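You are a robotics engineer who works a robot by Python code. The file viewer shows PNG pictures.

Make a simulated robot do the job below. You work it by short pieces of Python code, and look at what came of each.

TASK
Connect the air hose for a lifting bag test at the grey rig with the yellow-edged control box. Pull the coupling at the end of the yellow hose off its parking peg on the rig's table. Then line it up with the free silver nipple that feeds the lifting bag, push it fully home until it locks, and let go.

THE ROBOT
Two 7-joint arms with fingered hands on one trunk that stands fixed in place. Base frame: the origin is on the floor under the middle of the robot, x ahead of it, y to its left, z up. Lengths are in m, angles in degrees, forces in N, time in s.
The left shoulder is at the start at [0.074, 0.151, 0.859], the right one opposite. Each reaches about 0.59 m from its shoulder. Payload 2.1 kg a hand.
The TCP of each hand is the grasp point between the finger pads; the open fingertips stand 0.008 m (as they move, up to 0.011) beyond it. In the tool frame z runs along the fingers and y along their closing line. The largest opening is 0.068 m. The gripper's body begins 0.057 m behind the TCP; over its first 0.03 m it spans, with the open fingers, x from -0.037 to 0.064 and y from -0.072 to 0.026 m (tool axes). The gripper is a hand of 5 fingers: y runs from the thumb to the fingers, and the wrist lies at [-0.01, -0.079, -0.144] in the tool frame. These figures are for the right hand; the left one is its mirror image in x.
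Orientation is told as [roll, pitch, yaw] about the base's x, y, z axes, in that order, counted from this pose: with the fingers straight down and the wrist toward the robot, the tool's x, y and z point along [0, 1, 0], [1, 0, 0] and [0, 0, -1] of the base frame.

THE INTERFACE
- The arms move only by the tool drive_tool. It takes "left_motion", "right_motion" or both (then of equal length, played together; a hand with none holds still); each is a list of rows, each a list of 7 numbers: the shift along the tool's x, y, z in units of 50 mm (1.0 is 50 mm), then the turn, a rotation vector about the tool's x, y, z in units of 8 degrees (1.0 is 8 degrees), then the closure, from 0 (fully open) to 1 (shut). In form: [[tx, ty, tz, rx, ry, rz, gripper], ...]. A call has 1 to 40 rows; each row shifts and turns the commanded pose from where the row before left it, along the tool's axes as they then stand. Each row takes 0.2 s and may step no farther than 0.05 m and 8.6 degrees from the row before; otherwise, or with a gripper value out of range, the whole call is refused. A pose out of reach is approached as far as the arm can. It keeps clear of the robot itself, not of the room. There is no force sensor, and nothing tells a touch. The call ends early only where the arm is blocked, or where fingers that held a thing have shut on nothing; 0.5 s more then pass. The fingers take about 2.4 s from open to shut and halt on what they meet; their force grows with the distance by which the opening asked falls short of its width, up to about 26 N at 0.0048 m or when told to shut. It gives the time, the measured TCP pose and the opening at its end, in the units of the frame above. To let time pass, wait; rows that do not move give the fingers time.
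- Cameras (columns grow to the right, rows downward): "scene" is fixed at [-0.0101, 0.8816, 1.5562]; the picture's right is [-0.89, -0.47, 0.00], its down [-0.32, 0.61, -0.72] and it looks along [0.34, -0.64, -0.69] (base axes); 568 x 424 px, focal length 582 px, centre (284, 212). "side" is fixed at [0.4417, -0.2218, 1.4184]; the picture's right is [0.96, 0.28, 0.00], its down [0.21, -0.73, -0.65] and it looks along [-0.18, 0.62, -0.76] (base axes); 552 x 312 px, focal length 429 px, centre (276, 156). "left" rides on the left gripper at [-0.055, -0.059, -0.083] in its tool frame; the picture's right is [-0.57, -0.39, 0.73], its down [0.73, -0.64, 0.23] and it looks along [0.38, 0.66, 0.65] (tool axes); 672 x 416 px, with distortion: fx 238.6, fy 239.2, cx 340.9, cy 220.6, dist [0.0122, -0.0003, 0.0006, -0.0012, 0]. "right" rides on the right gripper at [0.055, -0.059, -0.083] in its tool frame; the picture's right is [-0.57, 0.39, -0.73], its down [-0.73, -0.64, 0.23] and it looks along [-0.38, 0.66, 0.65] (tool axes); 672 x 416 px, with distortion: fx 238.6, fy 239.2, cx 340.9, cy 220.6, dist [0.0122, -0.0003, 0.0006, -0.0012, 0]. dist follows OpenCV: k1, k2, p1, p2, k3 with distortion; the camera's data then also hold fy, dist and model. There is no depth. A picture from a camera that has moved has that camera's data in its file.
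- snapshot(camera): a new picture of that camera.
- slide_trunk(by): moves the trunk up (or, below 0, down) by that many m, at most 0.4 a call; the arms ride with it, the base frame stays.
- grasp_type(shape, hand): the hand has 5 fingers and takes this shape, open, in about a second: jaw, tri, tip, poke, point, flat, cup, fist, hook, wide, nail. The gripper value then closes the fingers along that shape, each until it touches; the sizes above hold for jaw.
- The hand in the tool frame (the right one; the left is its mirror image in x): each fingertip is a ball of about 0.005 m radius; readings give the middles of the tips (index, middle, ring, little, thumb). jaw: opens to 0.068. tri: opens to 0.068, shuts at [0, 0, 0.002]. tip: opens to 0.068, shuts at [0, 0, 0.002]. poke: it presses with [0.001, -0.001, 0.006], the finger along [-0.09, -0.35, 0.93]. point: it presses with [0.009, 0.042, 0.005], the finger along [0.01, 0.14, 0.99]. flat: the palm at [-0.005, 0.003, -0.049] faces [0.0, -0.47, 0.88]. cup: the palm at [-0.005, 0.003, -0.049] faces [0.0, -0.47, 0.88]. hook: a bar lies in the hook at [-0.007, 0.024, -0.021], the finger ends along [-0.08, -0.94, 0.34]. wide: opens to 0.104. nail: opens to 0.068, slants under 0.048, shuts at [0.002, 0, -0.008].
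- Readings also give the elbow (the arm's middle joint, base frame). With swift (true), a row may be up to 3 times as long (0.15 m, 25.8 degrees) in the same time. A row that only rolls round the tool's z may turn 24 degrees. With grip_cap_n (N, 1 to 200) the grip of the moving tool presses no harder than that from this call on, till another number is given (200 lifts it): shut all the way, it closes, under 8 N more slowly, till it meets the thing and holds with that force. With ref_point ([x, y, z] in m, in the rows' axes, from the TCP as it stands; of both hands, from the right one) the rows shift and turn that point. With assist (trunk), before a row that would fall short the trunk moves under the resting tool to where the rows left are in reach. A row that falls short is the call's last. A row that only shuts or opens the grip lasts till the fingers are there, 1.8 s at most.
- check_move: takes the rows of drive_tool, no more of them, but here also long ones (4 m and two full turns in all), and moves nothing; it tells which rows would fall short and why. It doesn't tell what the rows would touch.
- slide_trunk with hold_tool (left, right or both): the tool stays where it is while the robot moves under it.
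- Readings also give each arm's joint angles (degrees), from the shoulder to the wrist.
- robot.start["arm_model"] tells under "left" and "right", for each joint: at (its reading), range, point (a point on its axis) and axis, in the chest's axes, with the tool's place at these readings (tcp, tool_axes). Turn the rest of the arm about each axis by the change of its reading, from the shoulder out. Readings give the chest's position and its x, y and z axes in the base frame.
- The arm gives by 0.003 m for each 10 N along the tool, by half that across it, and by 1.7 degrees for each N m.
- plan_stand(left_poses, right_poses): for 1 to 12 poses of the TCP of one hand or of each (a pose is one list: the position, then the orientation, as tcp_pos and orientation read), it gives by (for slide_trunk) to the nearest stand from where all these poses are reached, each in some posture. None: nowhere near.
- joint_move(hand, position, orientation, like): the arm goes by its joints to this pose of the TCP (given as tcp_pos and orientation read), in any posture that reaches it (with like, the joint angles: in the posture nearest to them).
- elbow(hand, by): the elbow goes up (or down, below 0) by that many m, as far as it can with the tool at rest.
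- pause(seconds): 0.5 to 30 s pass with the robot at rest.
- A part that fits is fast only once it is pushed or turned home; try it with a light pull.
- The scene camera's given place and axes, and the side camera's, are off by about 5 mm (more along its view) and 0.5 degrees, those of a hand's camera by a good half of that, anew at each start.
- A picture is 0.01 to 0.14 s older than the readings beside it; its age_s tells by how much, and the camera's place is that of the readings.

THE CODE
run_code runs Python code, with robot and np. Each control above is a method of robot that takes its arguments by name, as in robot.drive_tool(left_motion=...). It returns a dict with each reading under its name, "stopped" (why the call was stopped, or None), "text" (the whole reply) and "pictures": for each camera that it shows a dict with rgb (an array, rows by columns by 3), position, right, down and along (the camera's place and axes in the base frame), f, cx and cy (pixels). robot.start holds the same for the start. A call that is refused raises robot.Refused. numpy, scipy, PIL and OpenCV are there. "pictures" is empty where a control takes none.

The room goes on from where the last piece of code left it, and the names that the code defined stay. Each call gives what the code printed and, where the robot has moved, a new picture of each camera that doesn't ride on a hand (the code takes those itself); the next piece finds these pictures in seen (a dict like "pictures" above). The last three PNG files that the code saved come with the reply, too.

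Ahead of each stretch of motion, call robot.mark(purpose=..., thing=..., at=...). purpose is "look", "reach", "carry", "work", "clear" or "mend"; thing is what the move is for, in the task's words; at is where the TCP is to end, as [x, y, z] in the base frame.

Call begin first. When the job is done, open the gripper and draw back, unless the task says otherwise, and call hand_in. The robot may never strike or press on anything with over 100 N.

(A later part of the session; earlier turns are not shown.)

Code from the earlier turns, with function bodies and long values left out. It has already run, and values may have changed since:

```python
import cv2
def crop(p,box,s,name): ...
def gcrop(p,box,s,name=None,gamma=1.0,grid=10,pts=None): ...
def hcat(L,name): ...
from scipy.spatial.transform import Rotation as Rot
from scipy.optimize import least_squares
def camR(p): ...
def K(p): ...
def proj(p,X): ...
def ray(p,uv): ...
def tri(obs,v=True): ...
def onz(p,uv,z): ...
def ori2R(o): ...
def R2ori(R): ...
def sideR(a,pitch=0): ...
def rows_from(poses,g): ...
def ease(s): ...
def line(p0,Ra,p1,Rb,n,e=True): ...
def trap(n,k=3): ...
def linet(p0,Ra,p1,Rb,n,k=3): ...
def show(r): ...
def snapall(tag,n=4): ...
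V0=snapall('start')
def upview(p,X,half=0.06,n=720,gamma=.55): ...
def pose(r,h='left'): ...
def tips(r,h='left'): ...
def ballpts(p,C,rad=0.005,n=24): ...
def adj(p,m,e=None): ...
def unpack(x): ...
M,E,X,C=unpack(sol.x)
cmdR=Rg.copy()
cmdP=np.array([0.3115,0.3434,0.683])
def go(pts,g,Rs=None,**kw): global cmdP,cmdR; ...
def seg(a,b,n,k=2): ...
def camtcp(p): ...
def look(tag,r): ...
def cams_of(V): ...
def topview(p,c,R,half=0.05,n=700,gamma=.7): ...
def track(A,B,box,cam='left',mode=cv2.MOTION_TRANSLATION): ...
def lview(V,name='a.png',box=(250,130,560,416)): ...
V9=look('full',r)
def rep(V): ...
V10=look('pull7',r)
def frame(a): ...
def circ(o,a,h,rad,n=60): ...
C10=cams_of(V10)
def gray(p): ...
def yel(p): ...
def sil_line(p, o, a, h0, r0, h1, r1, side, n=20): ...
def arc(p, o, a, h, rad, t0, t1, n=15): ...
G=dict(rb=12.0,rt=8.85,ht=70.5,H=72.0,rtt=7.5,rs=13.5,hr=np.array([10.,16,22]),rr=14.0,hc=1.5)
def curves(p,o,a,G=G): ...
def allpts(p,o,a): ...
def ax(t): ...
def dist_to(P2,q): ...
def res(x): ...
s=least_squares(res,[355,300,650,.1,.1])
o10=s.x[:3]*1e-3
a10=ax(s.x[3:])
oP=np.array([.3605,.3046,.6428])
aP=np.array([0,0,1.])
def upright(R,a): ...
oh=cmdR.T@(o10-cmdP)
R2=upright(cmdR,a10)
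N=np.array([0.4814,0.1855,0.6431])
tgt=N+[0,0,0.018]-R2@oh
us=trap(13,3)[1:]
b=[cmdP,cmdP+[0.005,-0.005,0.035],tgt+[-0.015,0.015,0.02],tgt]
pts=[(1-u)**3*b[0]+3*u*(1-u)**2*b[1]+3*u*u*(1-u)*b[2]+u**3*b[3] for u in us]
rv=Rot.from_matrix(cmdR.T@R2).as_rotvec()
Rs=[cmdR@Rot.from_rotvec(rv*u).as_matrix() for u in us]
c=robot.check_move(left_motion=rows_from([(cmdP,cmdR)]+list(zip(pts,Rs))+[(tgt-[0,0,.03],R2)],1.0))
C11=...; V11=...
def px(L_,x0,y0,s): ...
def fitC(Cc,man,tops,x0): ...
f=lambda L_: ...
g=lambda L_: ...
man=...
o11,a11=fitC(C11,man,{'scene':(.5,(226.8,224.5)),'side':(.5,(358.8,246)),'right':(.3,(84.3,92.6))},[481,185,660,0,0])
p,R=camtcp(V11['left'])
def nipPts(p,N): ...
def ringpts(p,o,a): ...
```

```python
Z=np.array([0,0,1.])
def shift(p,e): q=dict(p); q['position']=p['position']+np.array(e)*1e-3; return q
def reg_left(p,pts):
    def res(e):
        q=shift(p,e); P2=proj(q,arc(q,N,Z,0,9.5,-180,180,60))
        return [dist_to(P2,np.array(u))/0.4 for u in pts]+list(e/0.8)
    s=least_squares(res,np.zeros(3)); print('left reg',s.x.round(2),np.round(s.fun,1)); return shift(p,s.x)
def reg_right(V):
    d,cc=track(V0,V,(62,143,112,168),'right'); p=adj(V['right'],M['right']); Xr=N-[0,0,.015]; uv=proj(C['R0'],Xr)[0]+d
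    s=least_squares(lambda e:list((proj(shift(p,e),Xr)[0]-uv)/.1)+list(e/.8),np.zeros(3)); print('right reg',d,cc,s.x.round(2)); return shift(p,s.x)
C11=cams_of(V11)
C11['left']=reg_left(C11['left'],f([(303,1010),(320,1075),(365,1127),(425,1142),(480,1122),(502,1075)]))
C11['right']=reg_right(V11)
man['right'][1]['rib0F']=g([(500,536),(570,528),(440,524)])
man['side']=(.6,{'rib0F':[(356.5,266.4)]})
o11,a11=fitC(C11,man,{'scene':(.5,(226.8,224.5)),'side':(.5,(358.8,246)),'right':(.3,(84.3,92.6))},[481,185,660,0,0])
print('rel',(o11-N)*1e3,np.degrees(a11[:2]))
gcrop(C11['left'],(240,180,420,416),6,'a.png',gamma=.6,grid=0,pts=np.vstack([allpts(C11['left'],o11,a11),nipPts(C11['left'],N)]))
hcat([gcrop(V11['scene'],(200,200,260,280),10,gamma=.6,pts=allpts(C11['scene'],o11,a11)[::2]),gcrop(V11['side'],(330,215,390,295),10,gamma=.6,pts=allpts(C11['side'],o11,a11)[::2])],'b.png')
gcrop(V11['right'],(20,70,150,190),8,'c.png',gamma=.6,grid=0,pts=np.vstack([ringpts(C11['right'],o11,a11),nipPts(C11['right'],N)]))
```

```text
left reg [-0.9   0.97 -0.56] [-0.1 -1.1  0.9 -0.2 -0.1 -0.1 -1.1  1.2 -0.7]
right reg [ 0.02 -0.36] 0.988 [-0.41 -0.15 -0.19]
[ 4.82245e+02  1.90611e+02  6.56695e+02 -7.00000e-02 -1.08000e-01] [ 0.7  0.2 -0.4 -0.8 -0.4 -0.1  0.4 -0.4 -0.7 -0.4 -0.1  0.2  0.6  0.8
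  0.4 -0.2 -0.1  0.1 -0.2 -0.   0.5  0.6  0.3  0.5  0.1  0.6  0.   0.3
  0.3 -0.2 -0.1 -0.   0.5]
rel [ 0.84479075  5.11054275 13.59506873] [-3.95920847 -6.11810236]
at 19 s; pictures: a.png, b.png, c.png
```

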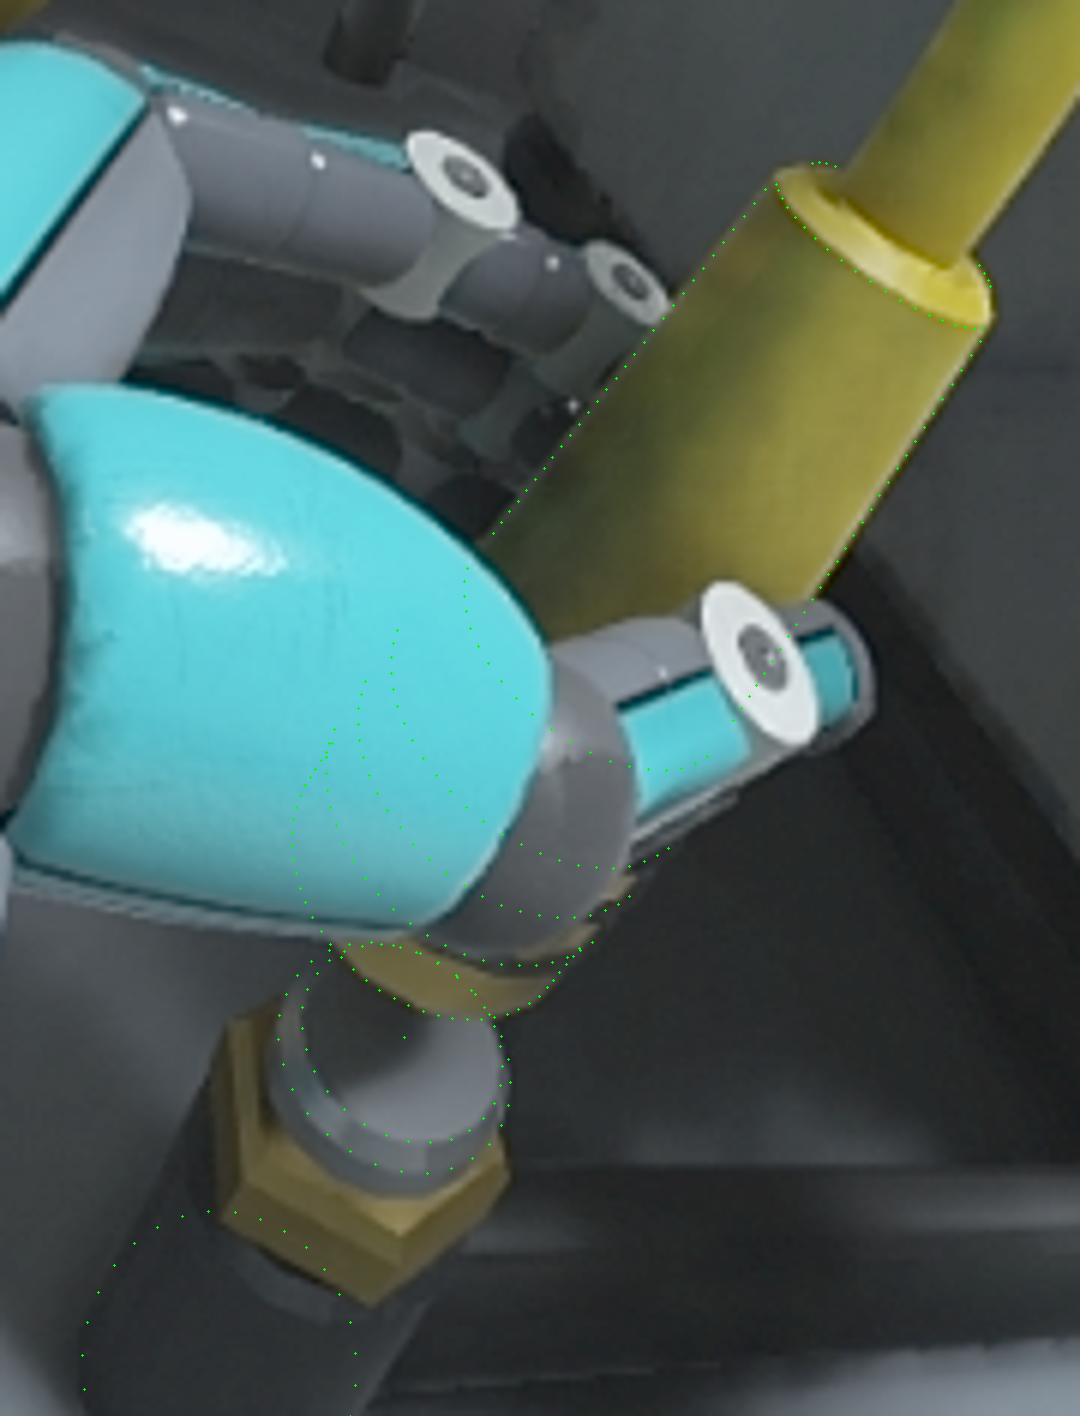

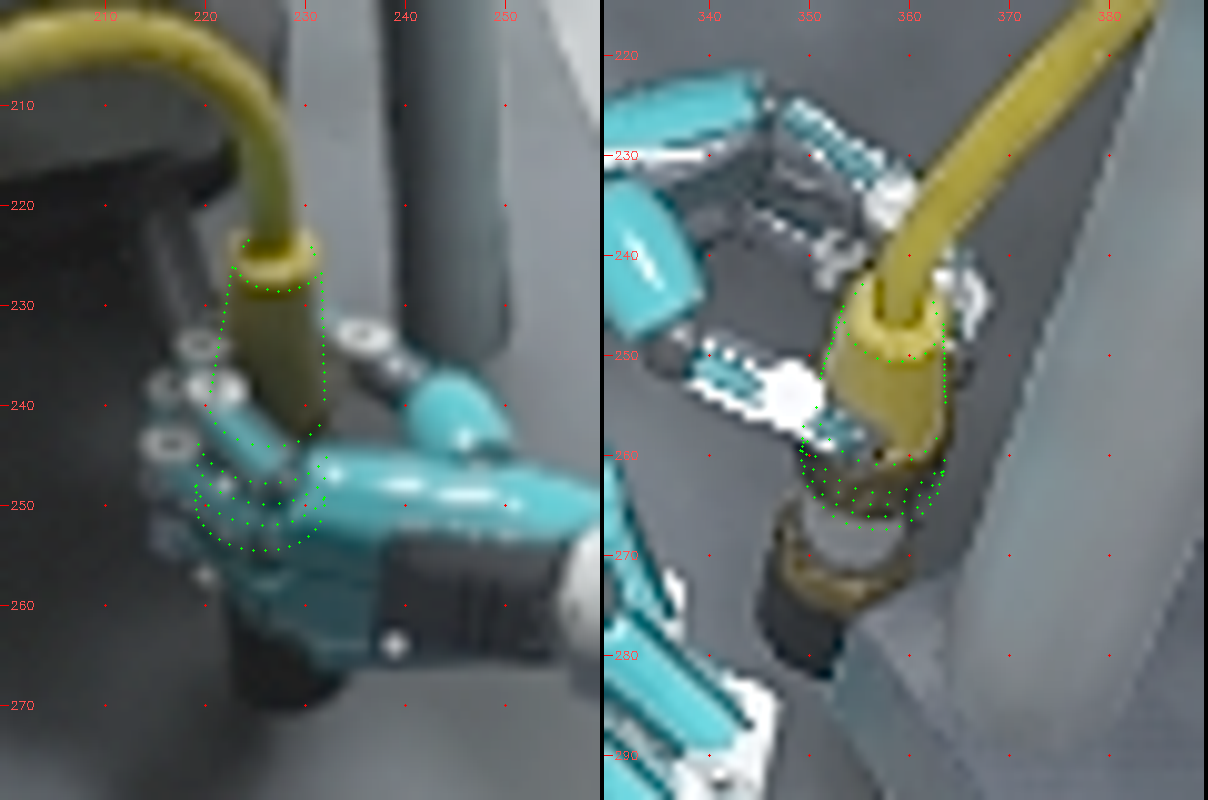

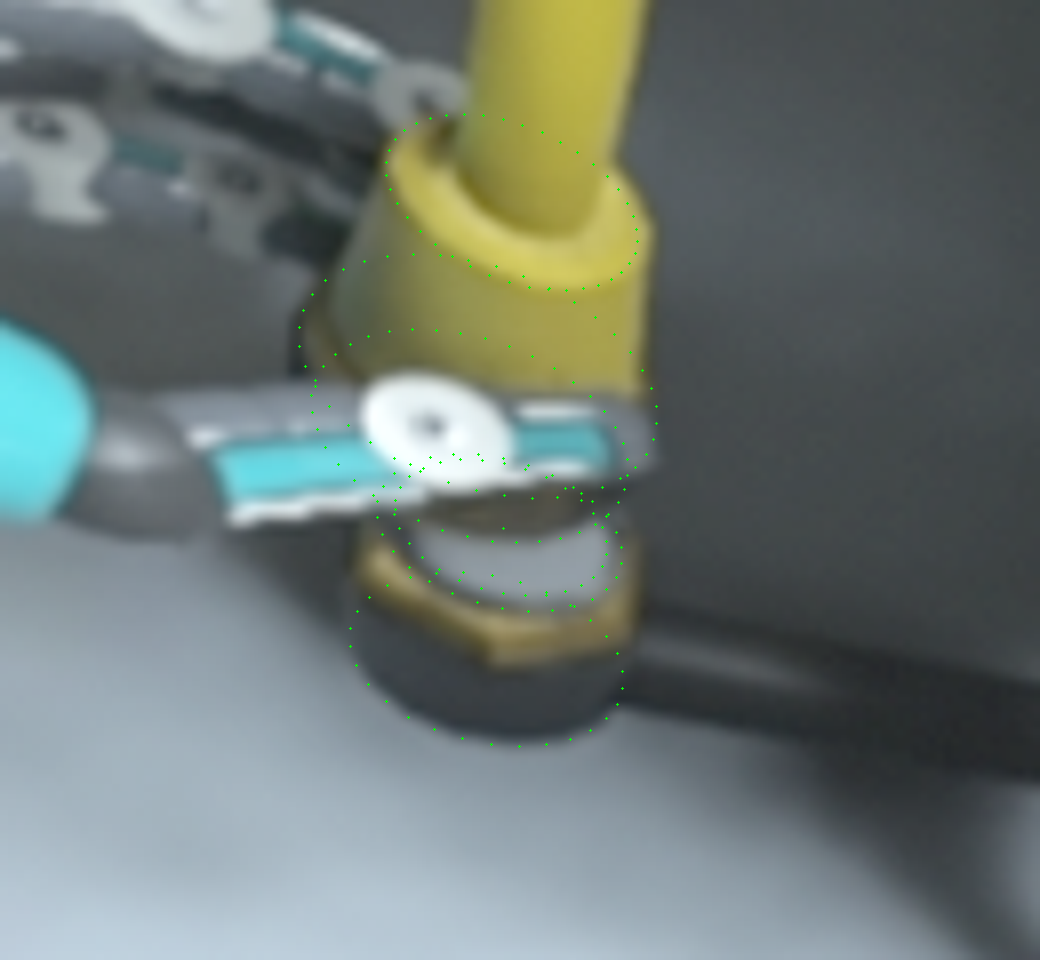

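```python
def align(o,a,gap,n):
    oh=cmdR.T@(o-cmdP); R2=upright(cmdR,a); tgt=N+[0,0,gap]-R2@oh
    path=linet(cmdP,cmdR,tgt,R2,n,2)[1:]
    return go([q[0] for q in path],1.0,[q[1] for q in path])
def overlay(V,Cc,o,a,dots=True):
    gcrop(Cc['left'],(240,180,420,416),6,'a.png',gamma=.6,grid=0,pts=np.vstack([allpts(Cc['left'],o,a),nipPts(Cc['left'],N)]) if dots else None)
    hcat([gcrop(V['scene'],(200,200,260,280),10,gamma=.6,pts=allpts(Cc['scene'],o,a)[::2] if dots else None),gcrop(V['side'],(330,215,390,295),10,gamma=.6,pts=allpts(Cc['side'],o,a)[::2] if dots else None)],'b.png')
    gcrop(V['right'],(20,70,150,190),8,'c.png',gamma=.6,grid=0,pts=np.vstack([ringpts(Cc['right'],o,a)]) if dots else None)
robot.mark(purpose='carry',thing='coupling, lined up with the free silver nipple',at=[0.483,0.185,0.686])
r=align(o11,a11,0.004,4)
V12=look('near',r); C12=cams_of(V12); C12['right']=reg_right(V12)
TB2=(362,200,412,240)
print('inhand',track(V11,V12,TB2),track(V11,V12,(312,328,340,348)))
overlay(V12,C12,N+[0,0,.004],Z)
```

```text
stopped None t 19.7
  left_tcp_pos [0.4841, 0.184, 0.691]
  left_orientation [-85.9, -3.6, 57.7]
  left_gripper_width 0.0105
  left_fingertips [[-0.0038, 0.0093, 0.0023], [0.0068, 0.0103, 0.0025], [0.0171, 0.0133, -0.0003], [0.0267, 0.0114, -0.0076], [0.0004, -0.0125, 0.0013]]
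  left_joint angles [20.4, -2.0, 12.7, 103.6, 20.4, -21.8, 62.1]
  left_elbow [0.124, 0.1491, 0.6474]
  right_tcp_pos [0.4149, 0.0039, 0.9096]
  chest position [0.0594, -0.0005, 0.8645]
  cmd [0.4837 0.1844 0.6909] [-86.   -3.5  57.6]
  camtcp [0.4831 0.1837 0.6901] [-85.85  -3.62  57.62]
right reg [ 0.09 -0.4 ] 0.929 [0.78 0.62 0.48]
inhand (array([-0.1 ,  0.13]), 0.982) (array([ 0.1 , -0.06]), 0.986)
at 20 s; pictures: scene, side, a.png, b.png, c.png
```

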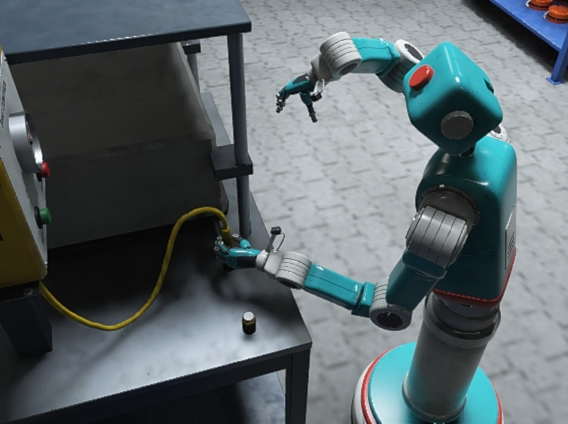

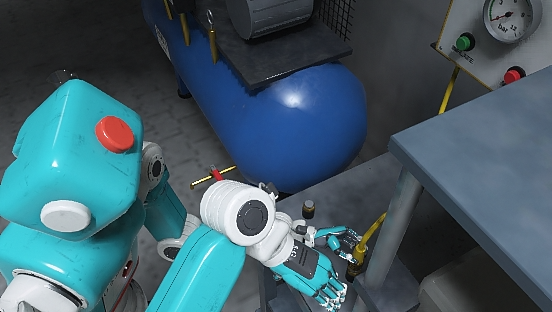

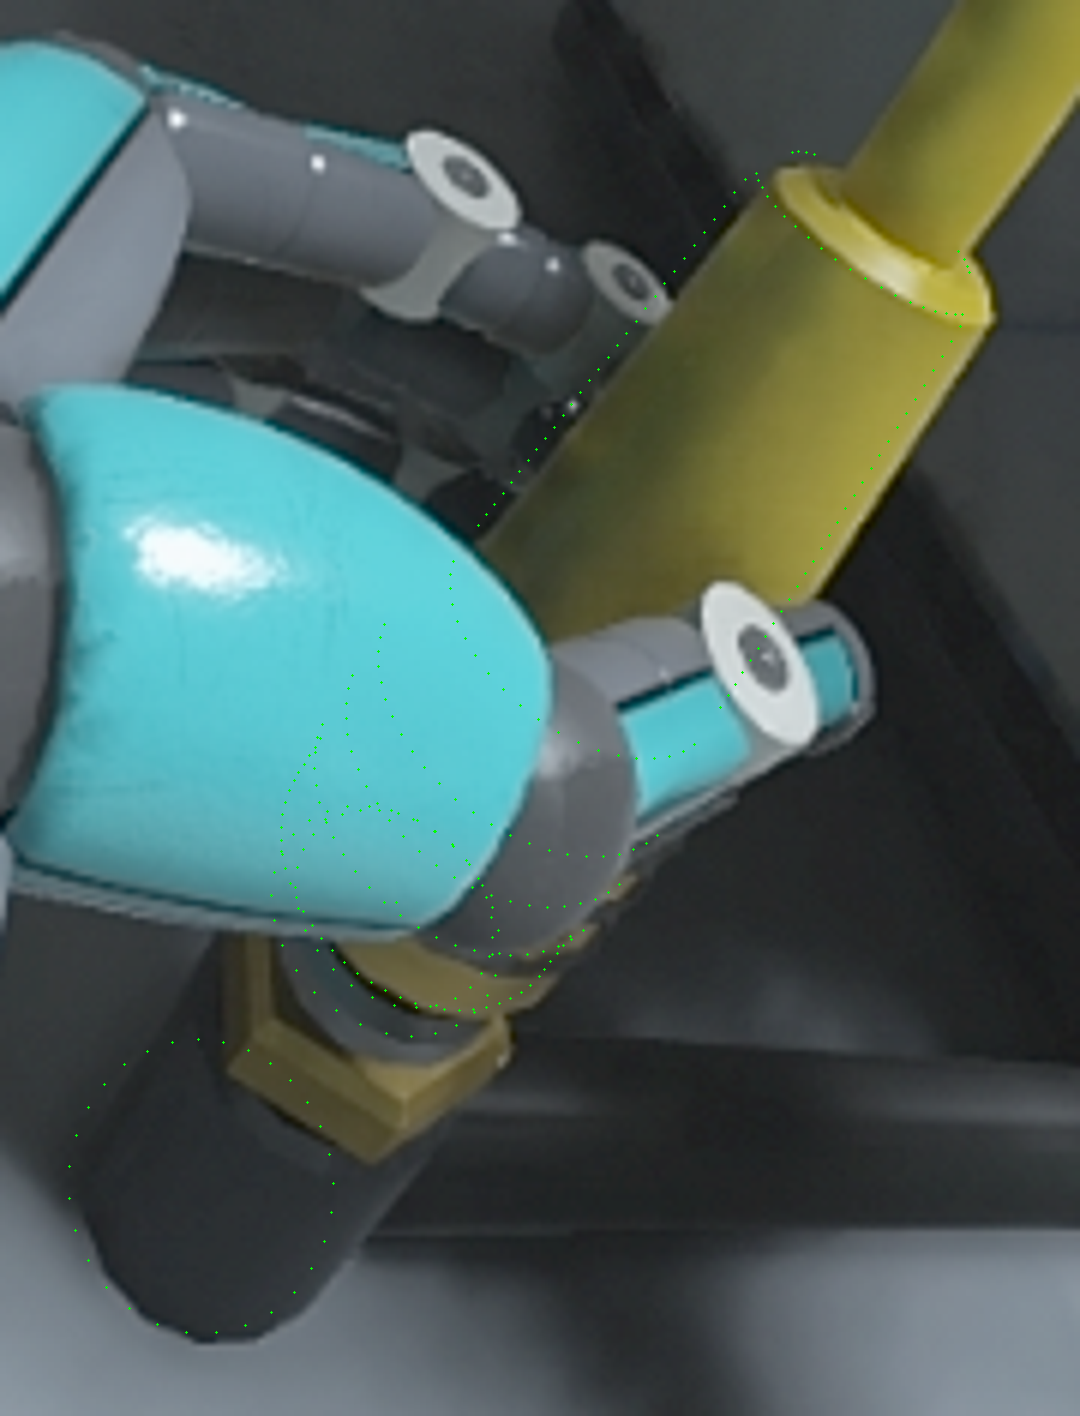

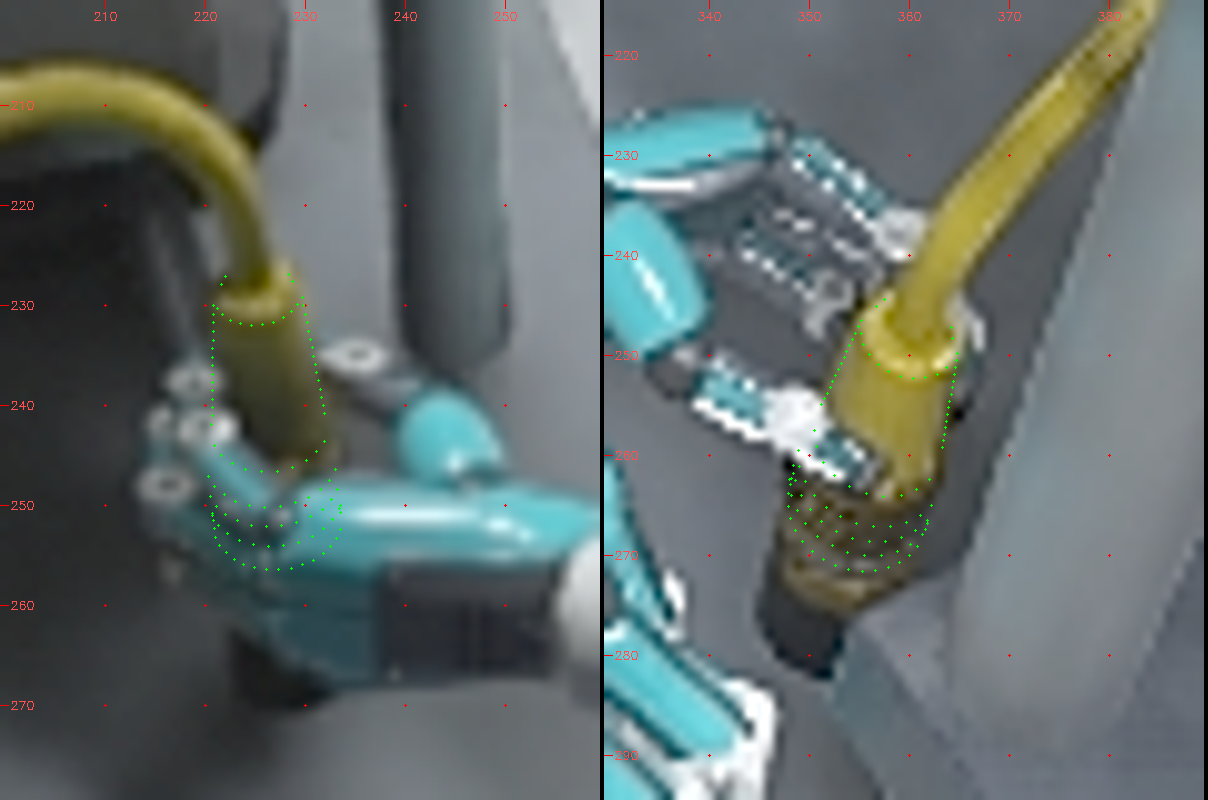

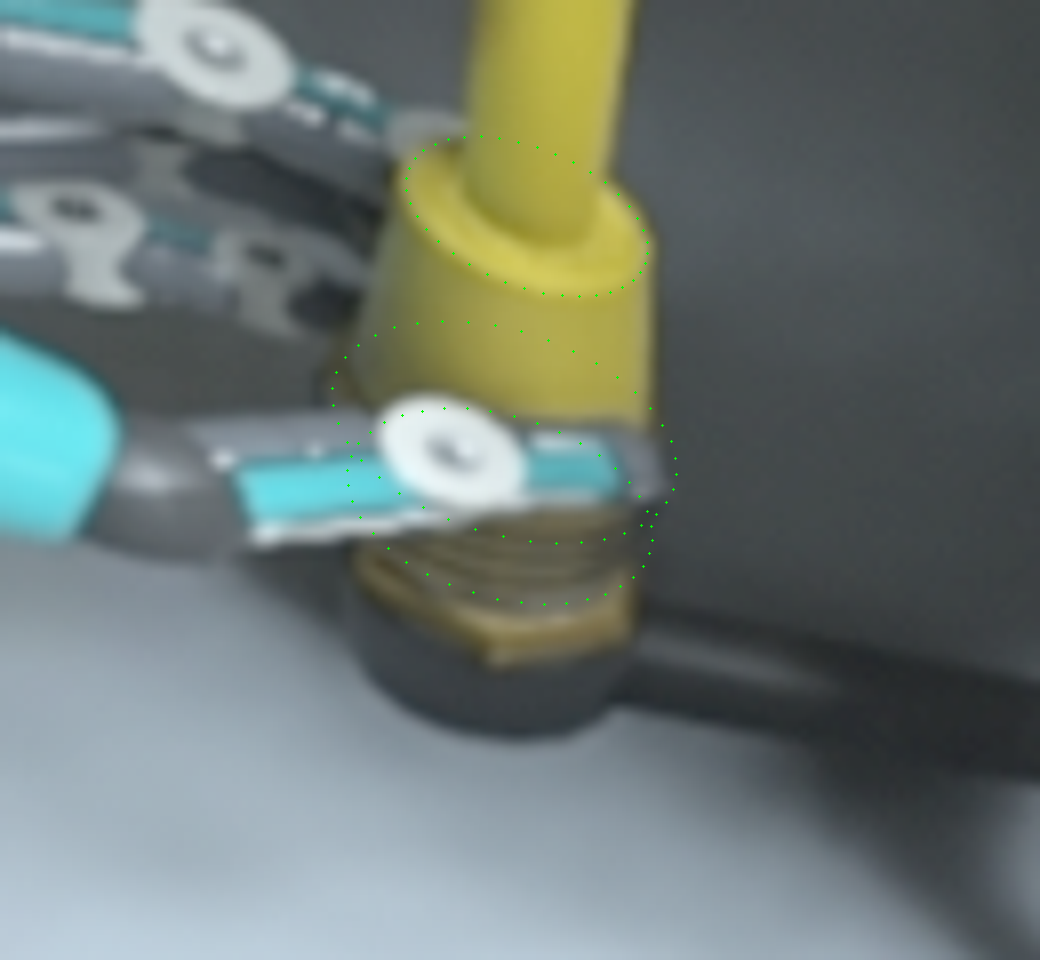

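```python
nearP=cmdP.copy()
tgt=cmdP-[0,0,0.009]
robot.mark(purpose='work',thing='coupling, pushed home on the silver nipple',at=tgt.tolist())
r=go(seg(cmdP,tgt,4),1.0)
V13=look('push1',r); C13=cams_of(V13); C13['right']=reg_right(V13)
print('inhand',track(V12,V13,TB2),track(V12,V13,(312,328,340,348)),'hex',track(V12,V13,(275,352,330,378)),'thumb',track(V12,V13,(354,275,388,306)))
print('world',track(V12,V13,(208,205,231,234),'scene'))
overlay(V13,C13,N+[0,0,.0],Z)
```

```text
stopped None t 20.7
  left_tcp_pos [0.4838, 0.1825, 0.6841]
  left_orientation [-86.1, -3.9, 57.7]
  left_gripper_width 0.0103
  left_fingertips [[-0.0038, 0.0093, 0.0023], [0.0068, 0.0103, 0.0025], [0.0171, 0.0133, -0.0003], [0.0267, 0.0119, -0.0089], [-0.0008, -0.0134, 0.0025]]
  left_joint angles [20.0, -1.3, 12.0, 101.7, 21.4, -19.3, 61.8]
  left_elbow [0.1187, 0.1486, 0.6462]
  right_tcp_pos [0.4139, 0.0041, 0.9092]
  chest position [0.0594, 0.0003, 0.8645]
  cmd [0.4837 0.1844 0.6819] [-86.   -3.5  57.6]
  camtcp [0.4833 0.184  0.6848] [-86.05  -3.85  57.6 ]
right reg [ 0.46 -0.66] 0.901 [0.72 0.61 0.46]
inhand (array([-0.88, -5.31]), 0.971) (array([ 0.2 , -0.59]), 0.934) hex (array([ 3.03, -2.08]), 0.725) thumb (array([ 0.95, -2.64]), 0.97)
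world (array([-0.88,  2.55]), 0.924)
at 21 s; pictures: scene, side, a.png, b.png, c.png
```

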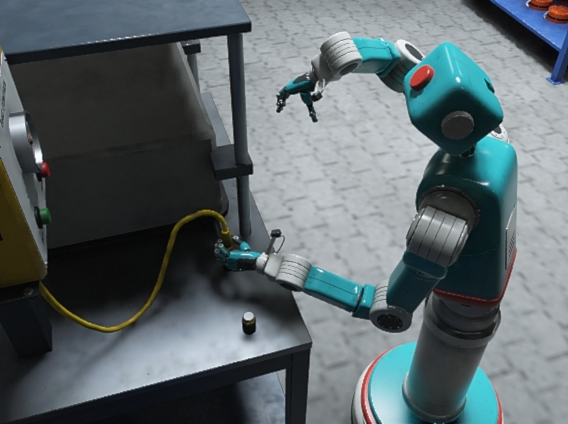

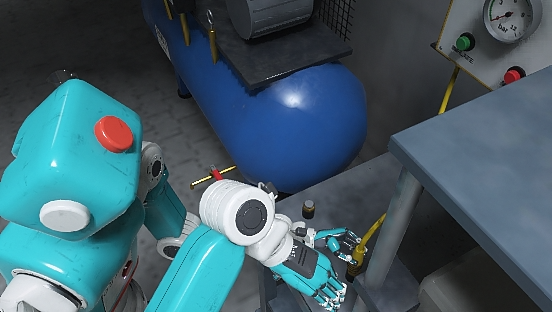

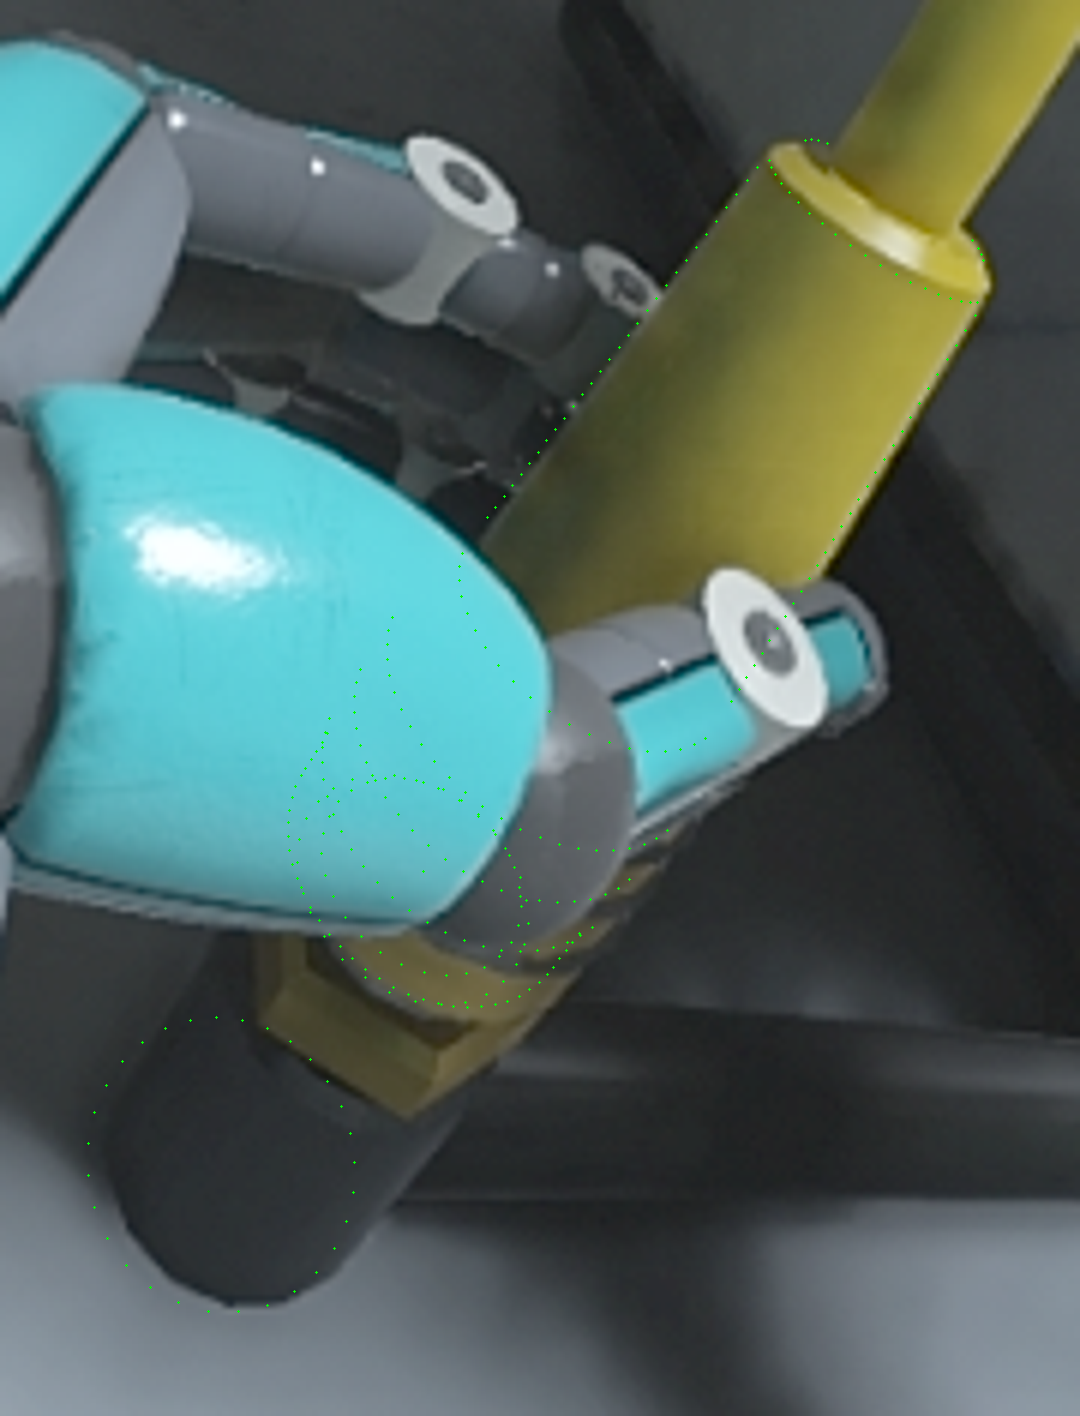

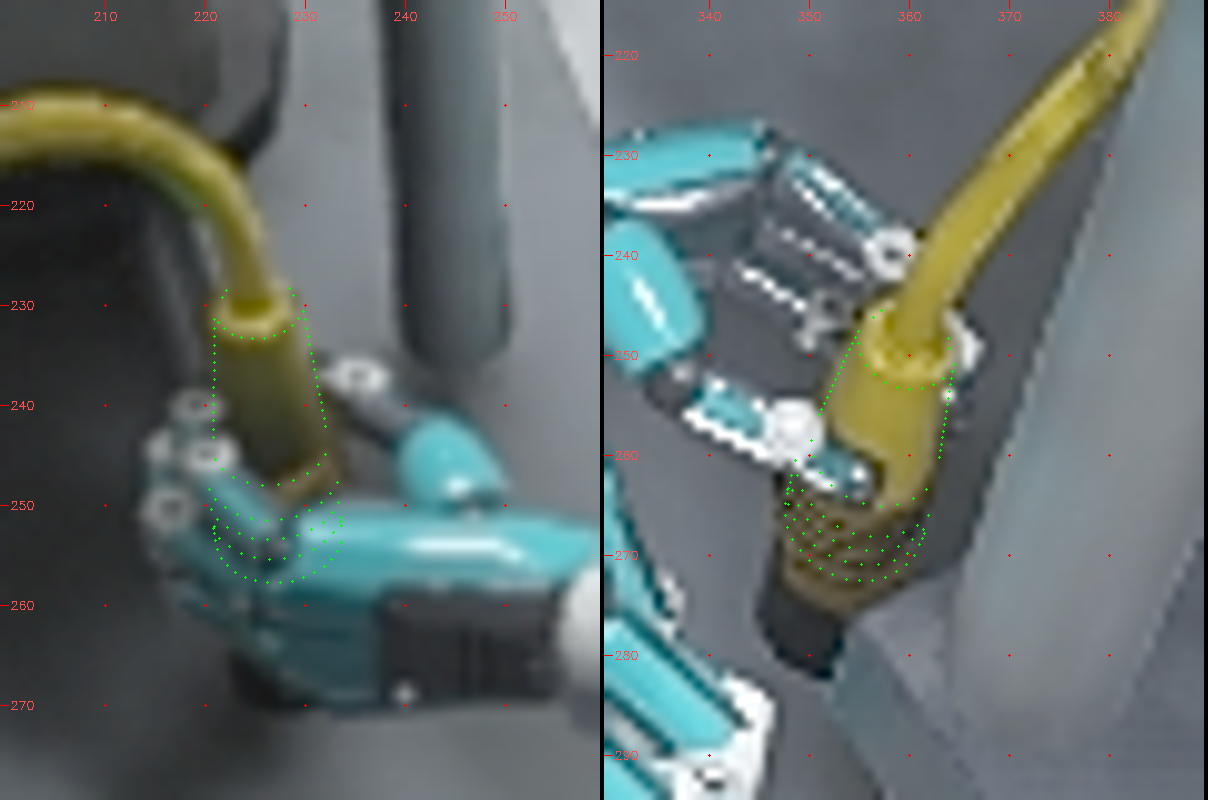

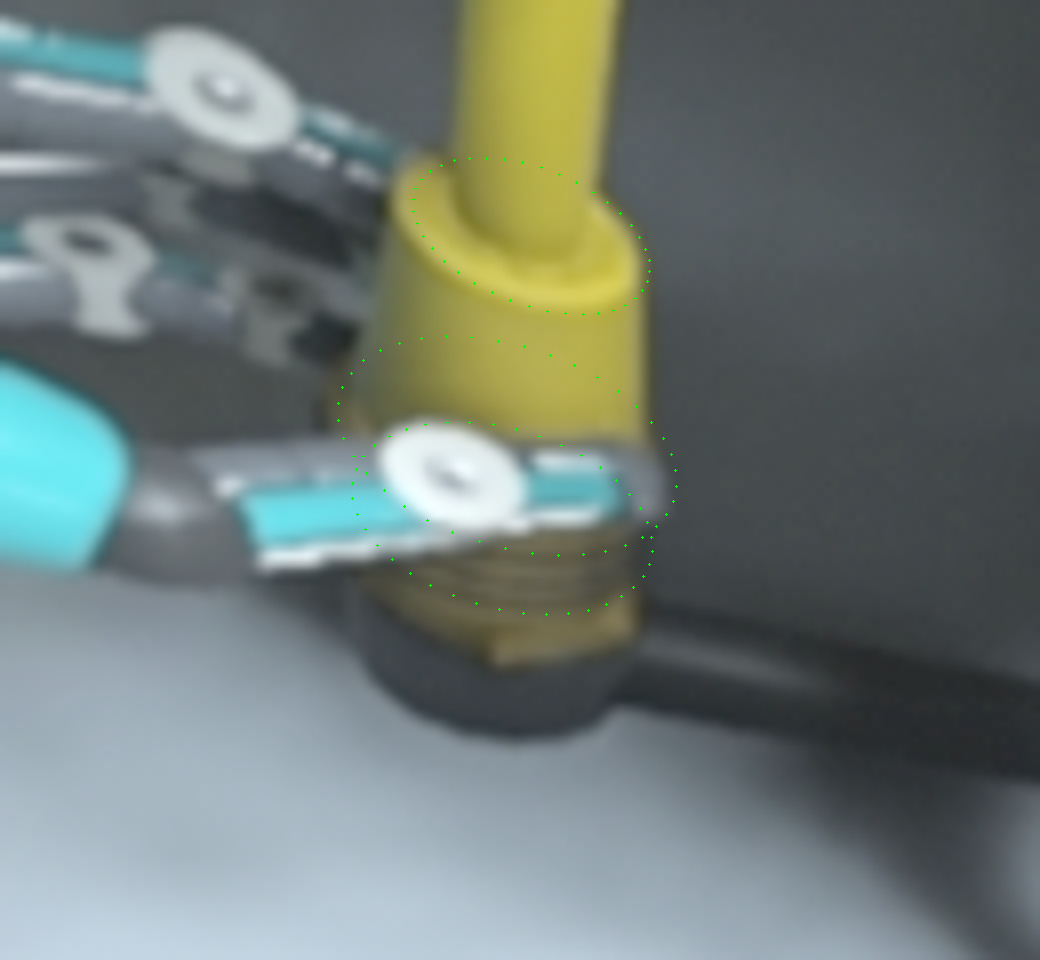

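```python
H1=onz(C11['left'],f([(372,1305)])[0],N[2]-.0135); H2=onz(C11['left'],f([(222,1222)])[0],N[2]-.0135)
print((H1-N)*1e3,(H2-N)*1e3,np.linalg.norm((H1-N)[:2]),np.linalg.norm((H2-N)[:2]))
def reg_hex(p,pts):
    s=least_squares(lambda e:list(((proj(shift(p,e),[H1,H2])-np.array(pts))/.3).ravel())+list(e/.8),np.zeros(3)); print('hex reg',s.x.round(2),s.fun.round(1)); return shift(p,s.x)
C12=cams_of(V12); C12['left']=reg_hex(C12['left'],f([(371,1163),(229,1071)]))
C13=cams_of(V13); C13['left']=reg_hex(C13['left'],f([(410,1117),(260,1025)]))
o12,a12=fitC(C12,{'left':man['left']},{'scene':(.5,(225.3,228.2)),'side':(.5,(360,247.2))},[481,185,647,0,0]); print('rel12',(o12-N)*1e3,np.degrees(a12[:2]))
m13={'left':(1,{'bL':f([(755,176),(690,260),(590,392),(500,513)]),'bR':f([(975,322),(900,449),(835,560)]),'mouth':f([(370,965),(420,998),(480,1015)]),'sR':f([(572,980)]),'rib0':f([(500,962),(550,966)]),'rib1':f([(595,917)]),'rim':f([(795,197),(880,261),(950,294)])})}
o13,a13=fitC(C13,m13,{'scene':(.5,(224.8,229.9)),'side':(.5,(359.8,248))},[481,185,643,0,0]); print('rel13',(o13-N)*1e3,np.degrees(a13[:2]))
hcat([upview(C12['left'],N,.03,600),upview(C13['left'],N,.03,600),upview(cams_of(V9)['left'],oP,.03,600)],'a.png')
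```

```text
[ -9.47488381  -9.89090546 -13.5       ] [-13.22507576   3.71034341 -13.5       ] 0.013696840296075773 0.013735693539926644
hex reg [-0.53  1.79 -0.4 ] [-0.1 -0.7 -0.4  0.6 -0.7  2.2 -0.5]
hex reg [-1.19  1.47 -1.55] [-1.6 -0.1  1.1  0.3 -1.5  1.8 -1.9]
[ 4.80991e+02  1.86148e+02  6.46926e+02 -6.00000e-03 -7.00000e-03] [ 0.7  0.3 -0.4 -0.8 -0.5 -0.1  0.3 -0.3 -0.5 -0.4 -0.1  0.1  0.6  0.9
  0.3 -0.3 -0.1  0.1  0.2 -0.1  0.1]
rel12 [-0.40851064  0.64833904  3.82592585] [-0.31940928 -0.39483431]
[ 4.80195e+02  1.85103e+02  6.42298e+02 -2.00000e-02  2.30000e-02] [ 0.5 -0.  -0.5 -0.8 -0.2 -0.1  0.1 -0.6 -0.7 -0.5 -0.   0.7  0.7  0.9
 -0.1 -0.1  0.   0.7  0.5 -0.7 -0.1]
rel13 [-1.20511111 -0.397161   -0.80191113] [-1.15937591  1.31969258]
at 21 s; pictures: a.png
```

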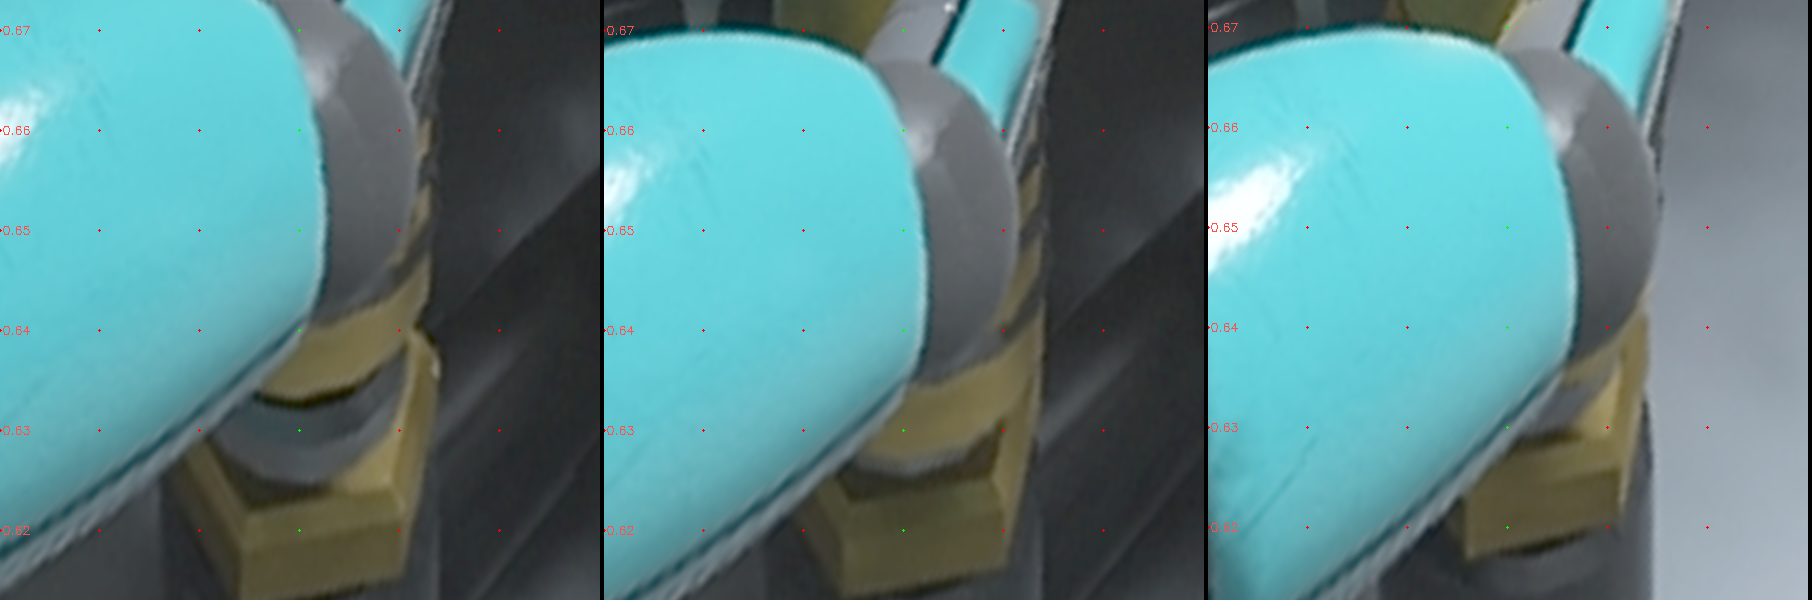

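```python
tgt=cmdP+[0.0007,0,-0.003]
robot.mark(purpose='work',thing='coupling, pushed home on the silver nipple',at=tgt.tolist())
r=go(seg(cmdP,tgt,2),1.0)
V14=look('push2',r); C14=cams_of(V14); C14['right']=reg_right(V14)
def cmp(A,B):
    print('inhand',track(A,B,(362,196,412,236)),'mouth',track(A,B,(312,328,340,348)),'hex',track(A,B,(278,345,330,372)),'thumb',track(A,B,(354,273,390,304)))
    print('world scene',track(A,B,(212,207,231,236),'scene'),'side',track(A,B,(358,225,376,241),'side'))
cmp(V13,V14)
overlay(V14,C14,N+[0,0,.0],Z)
```

```text
stopped None t 21.6
  left_tcp_pos [0.4858, 0.1829, 0.6824]
  left_orientation [-86.1, -4.2, 57.7]
  left_gripper_width 0.0104
  left_fingertips [[-0.0038, 0.0093, 0.0023], [0.0059, 0.0114, 0.0023], [0.0166, 0.0129, 0.0007], [0.028, 0.0119, -0.0078], [-0.0017, -0.0121, 0.0028]]
  left_joint angles [20.3, -1.1, 11.7, 100.7, 21.4, -18.5, 61.5]
  left_elbow [0.1231, 0.1507, 0.6433]
  right_tcp_pos [0.4142, 0.0036, 0.9089]
  chest position [0.0589, -0.0002, 0.8645]
  cmd [0.4844 0.1844 0.6789] [-86.   -3.5  57.6]
  camtcp [0.4858 0.1835 0.6835] [-86.06  -4.21  57.55]
right reg [-0.02 -0.69] 0.894 [0.87 0.8  0.57]
inhand (array([-1.24, -1.42]), 0.98) mouth (array([ 1.47, -2.3 ]), 0.899) hex (array([-2.68, -0.11]), 0.822) thumb (array([-0.61, -0.91]), 0.988)
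world scene (array([ 0.36, -0.3 ]), 0.967) side (array([-0.8 ,  0.15]), 0.853)
at 22 s; pictures: scene, side, a.png, b.png, c.png
```

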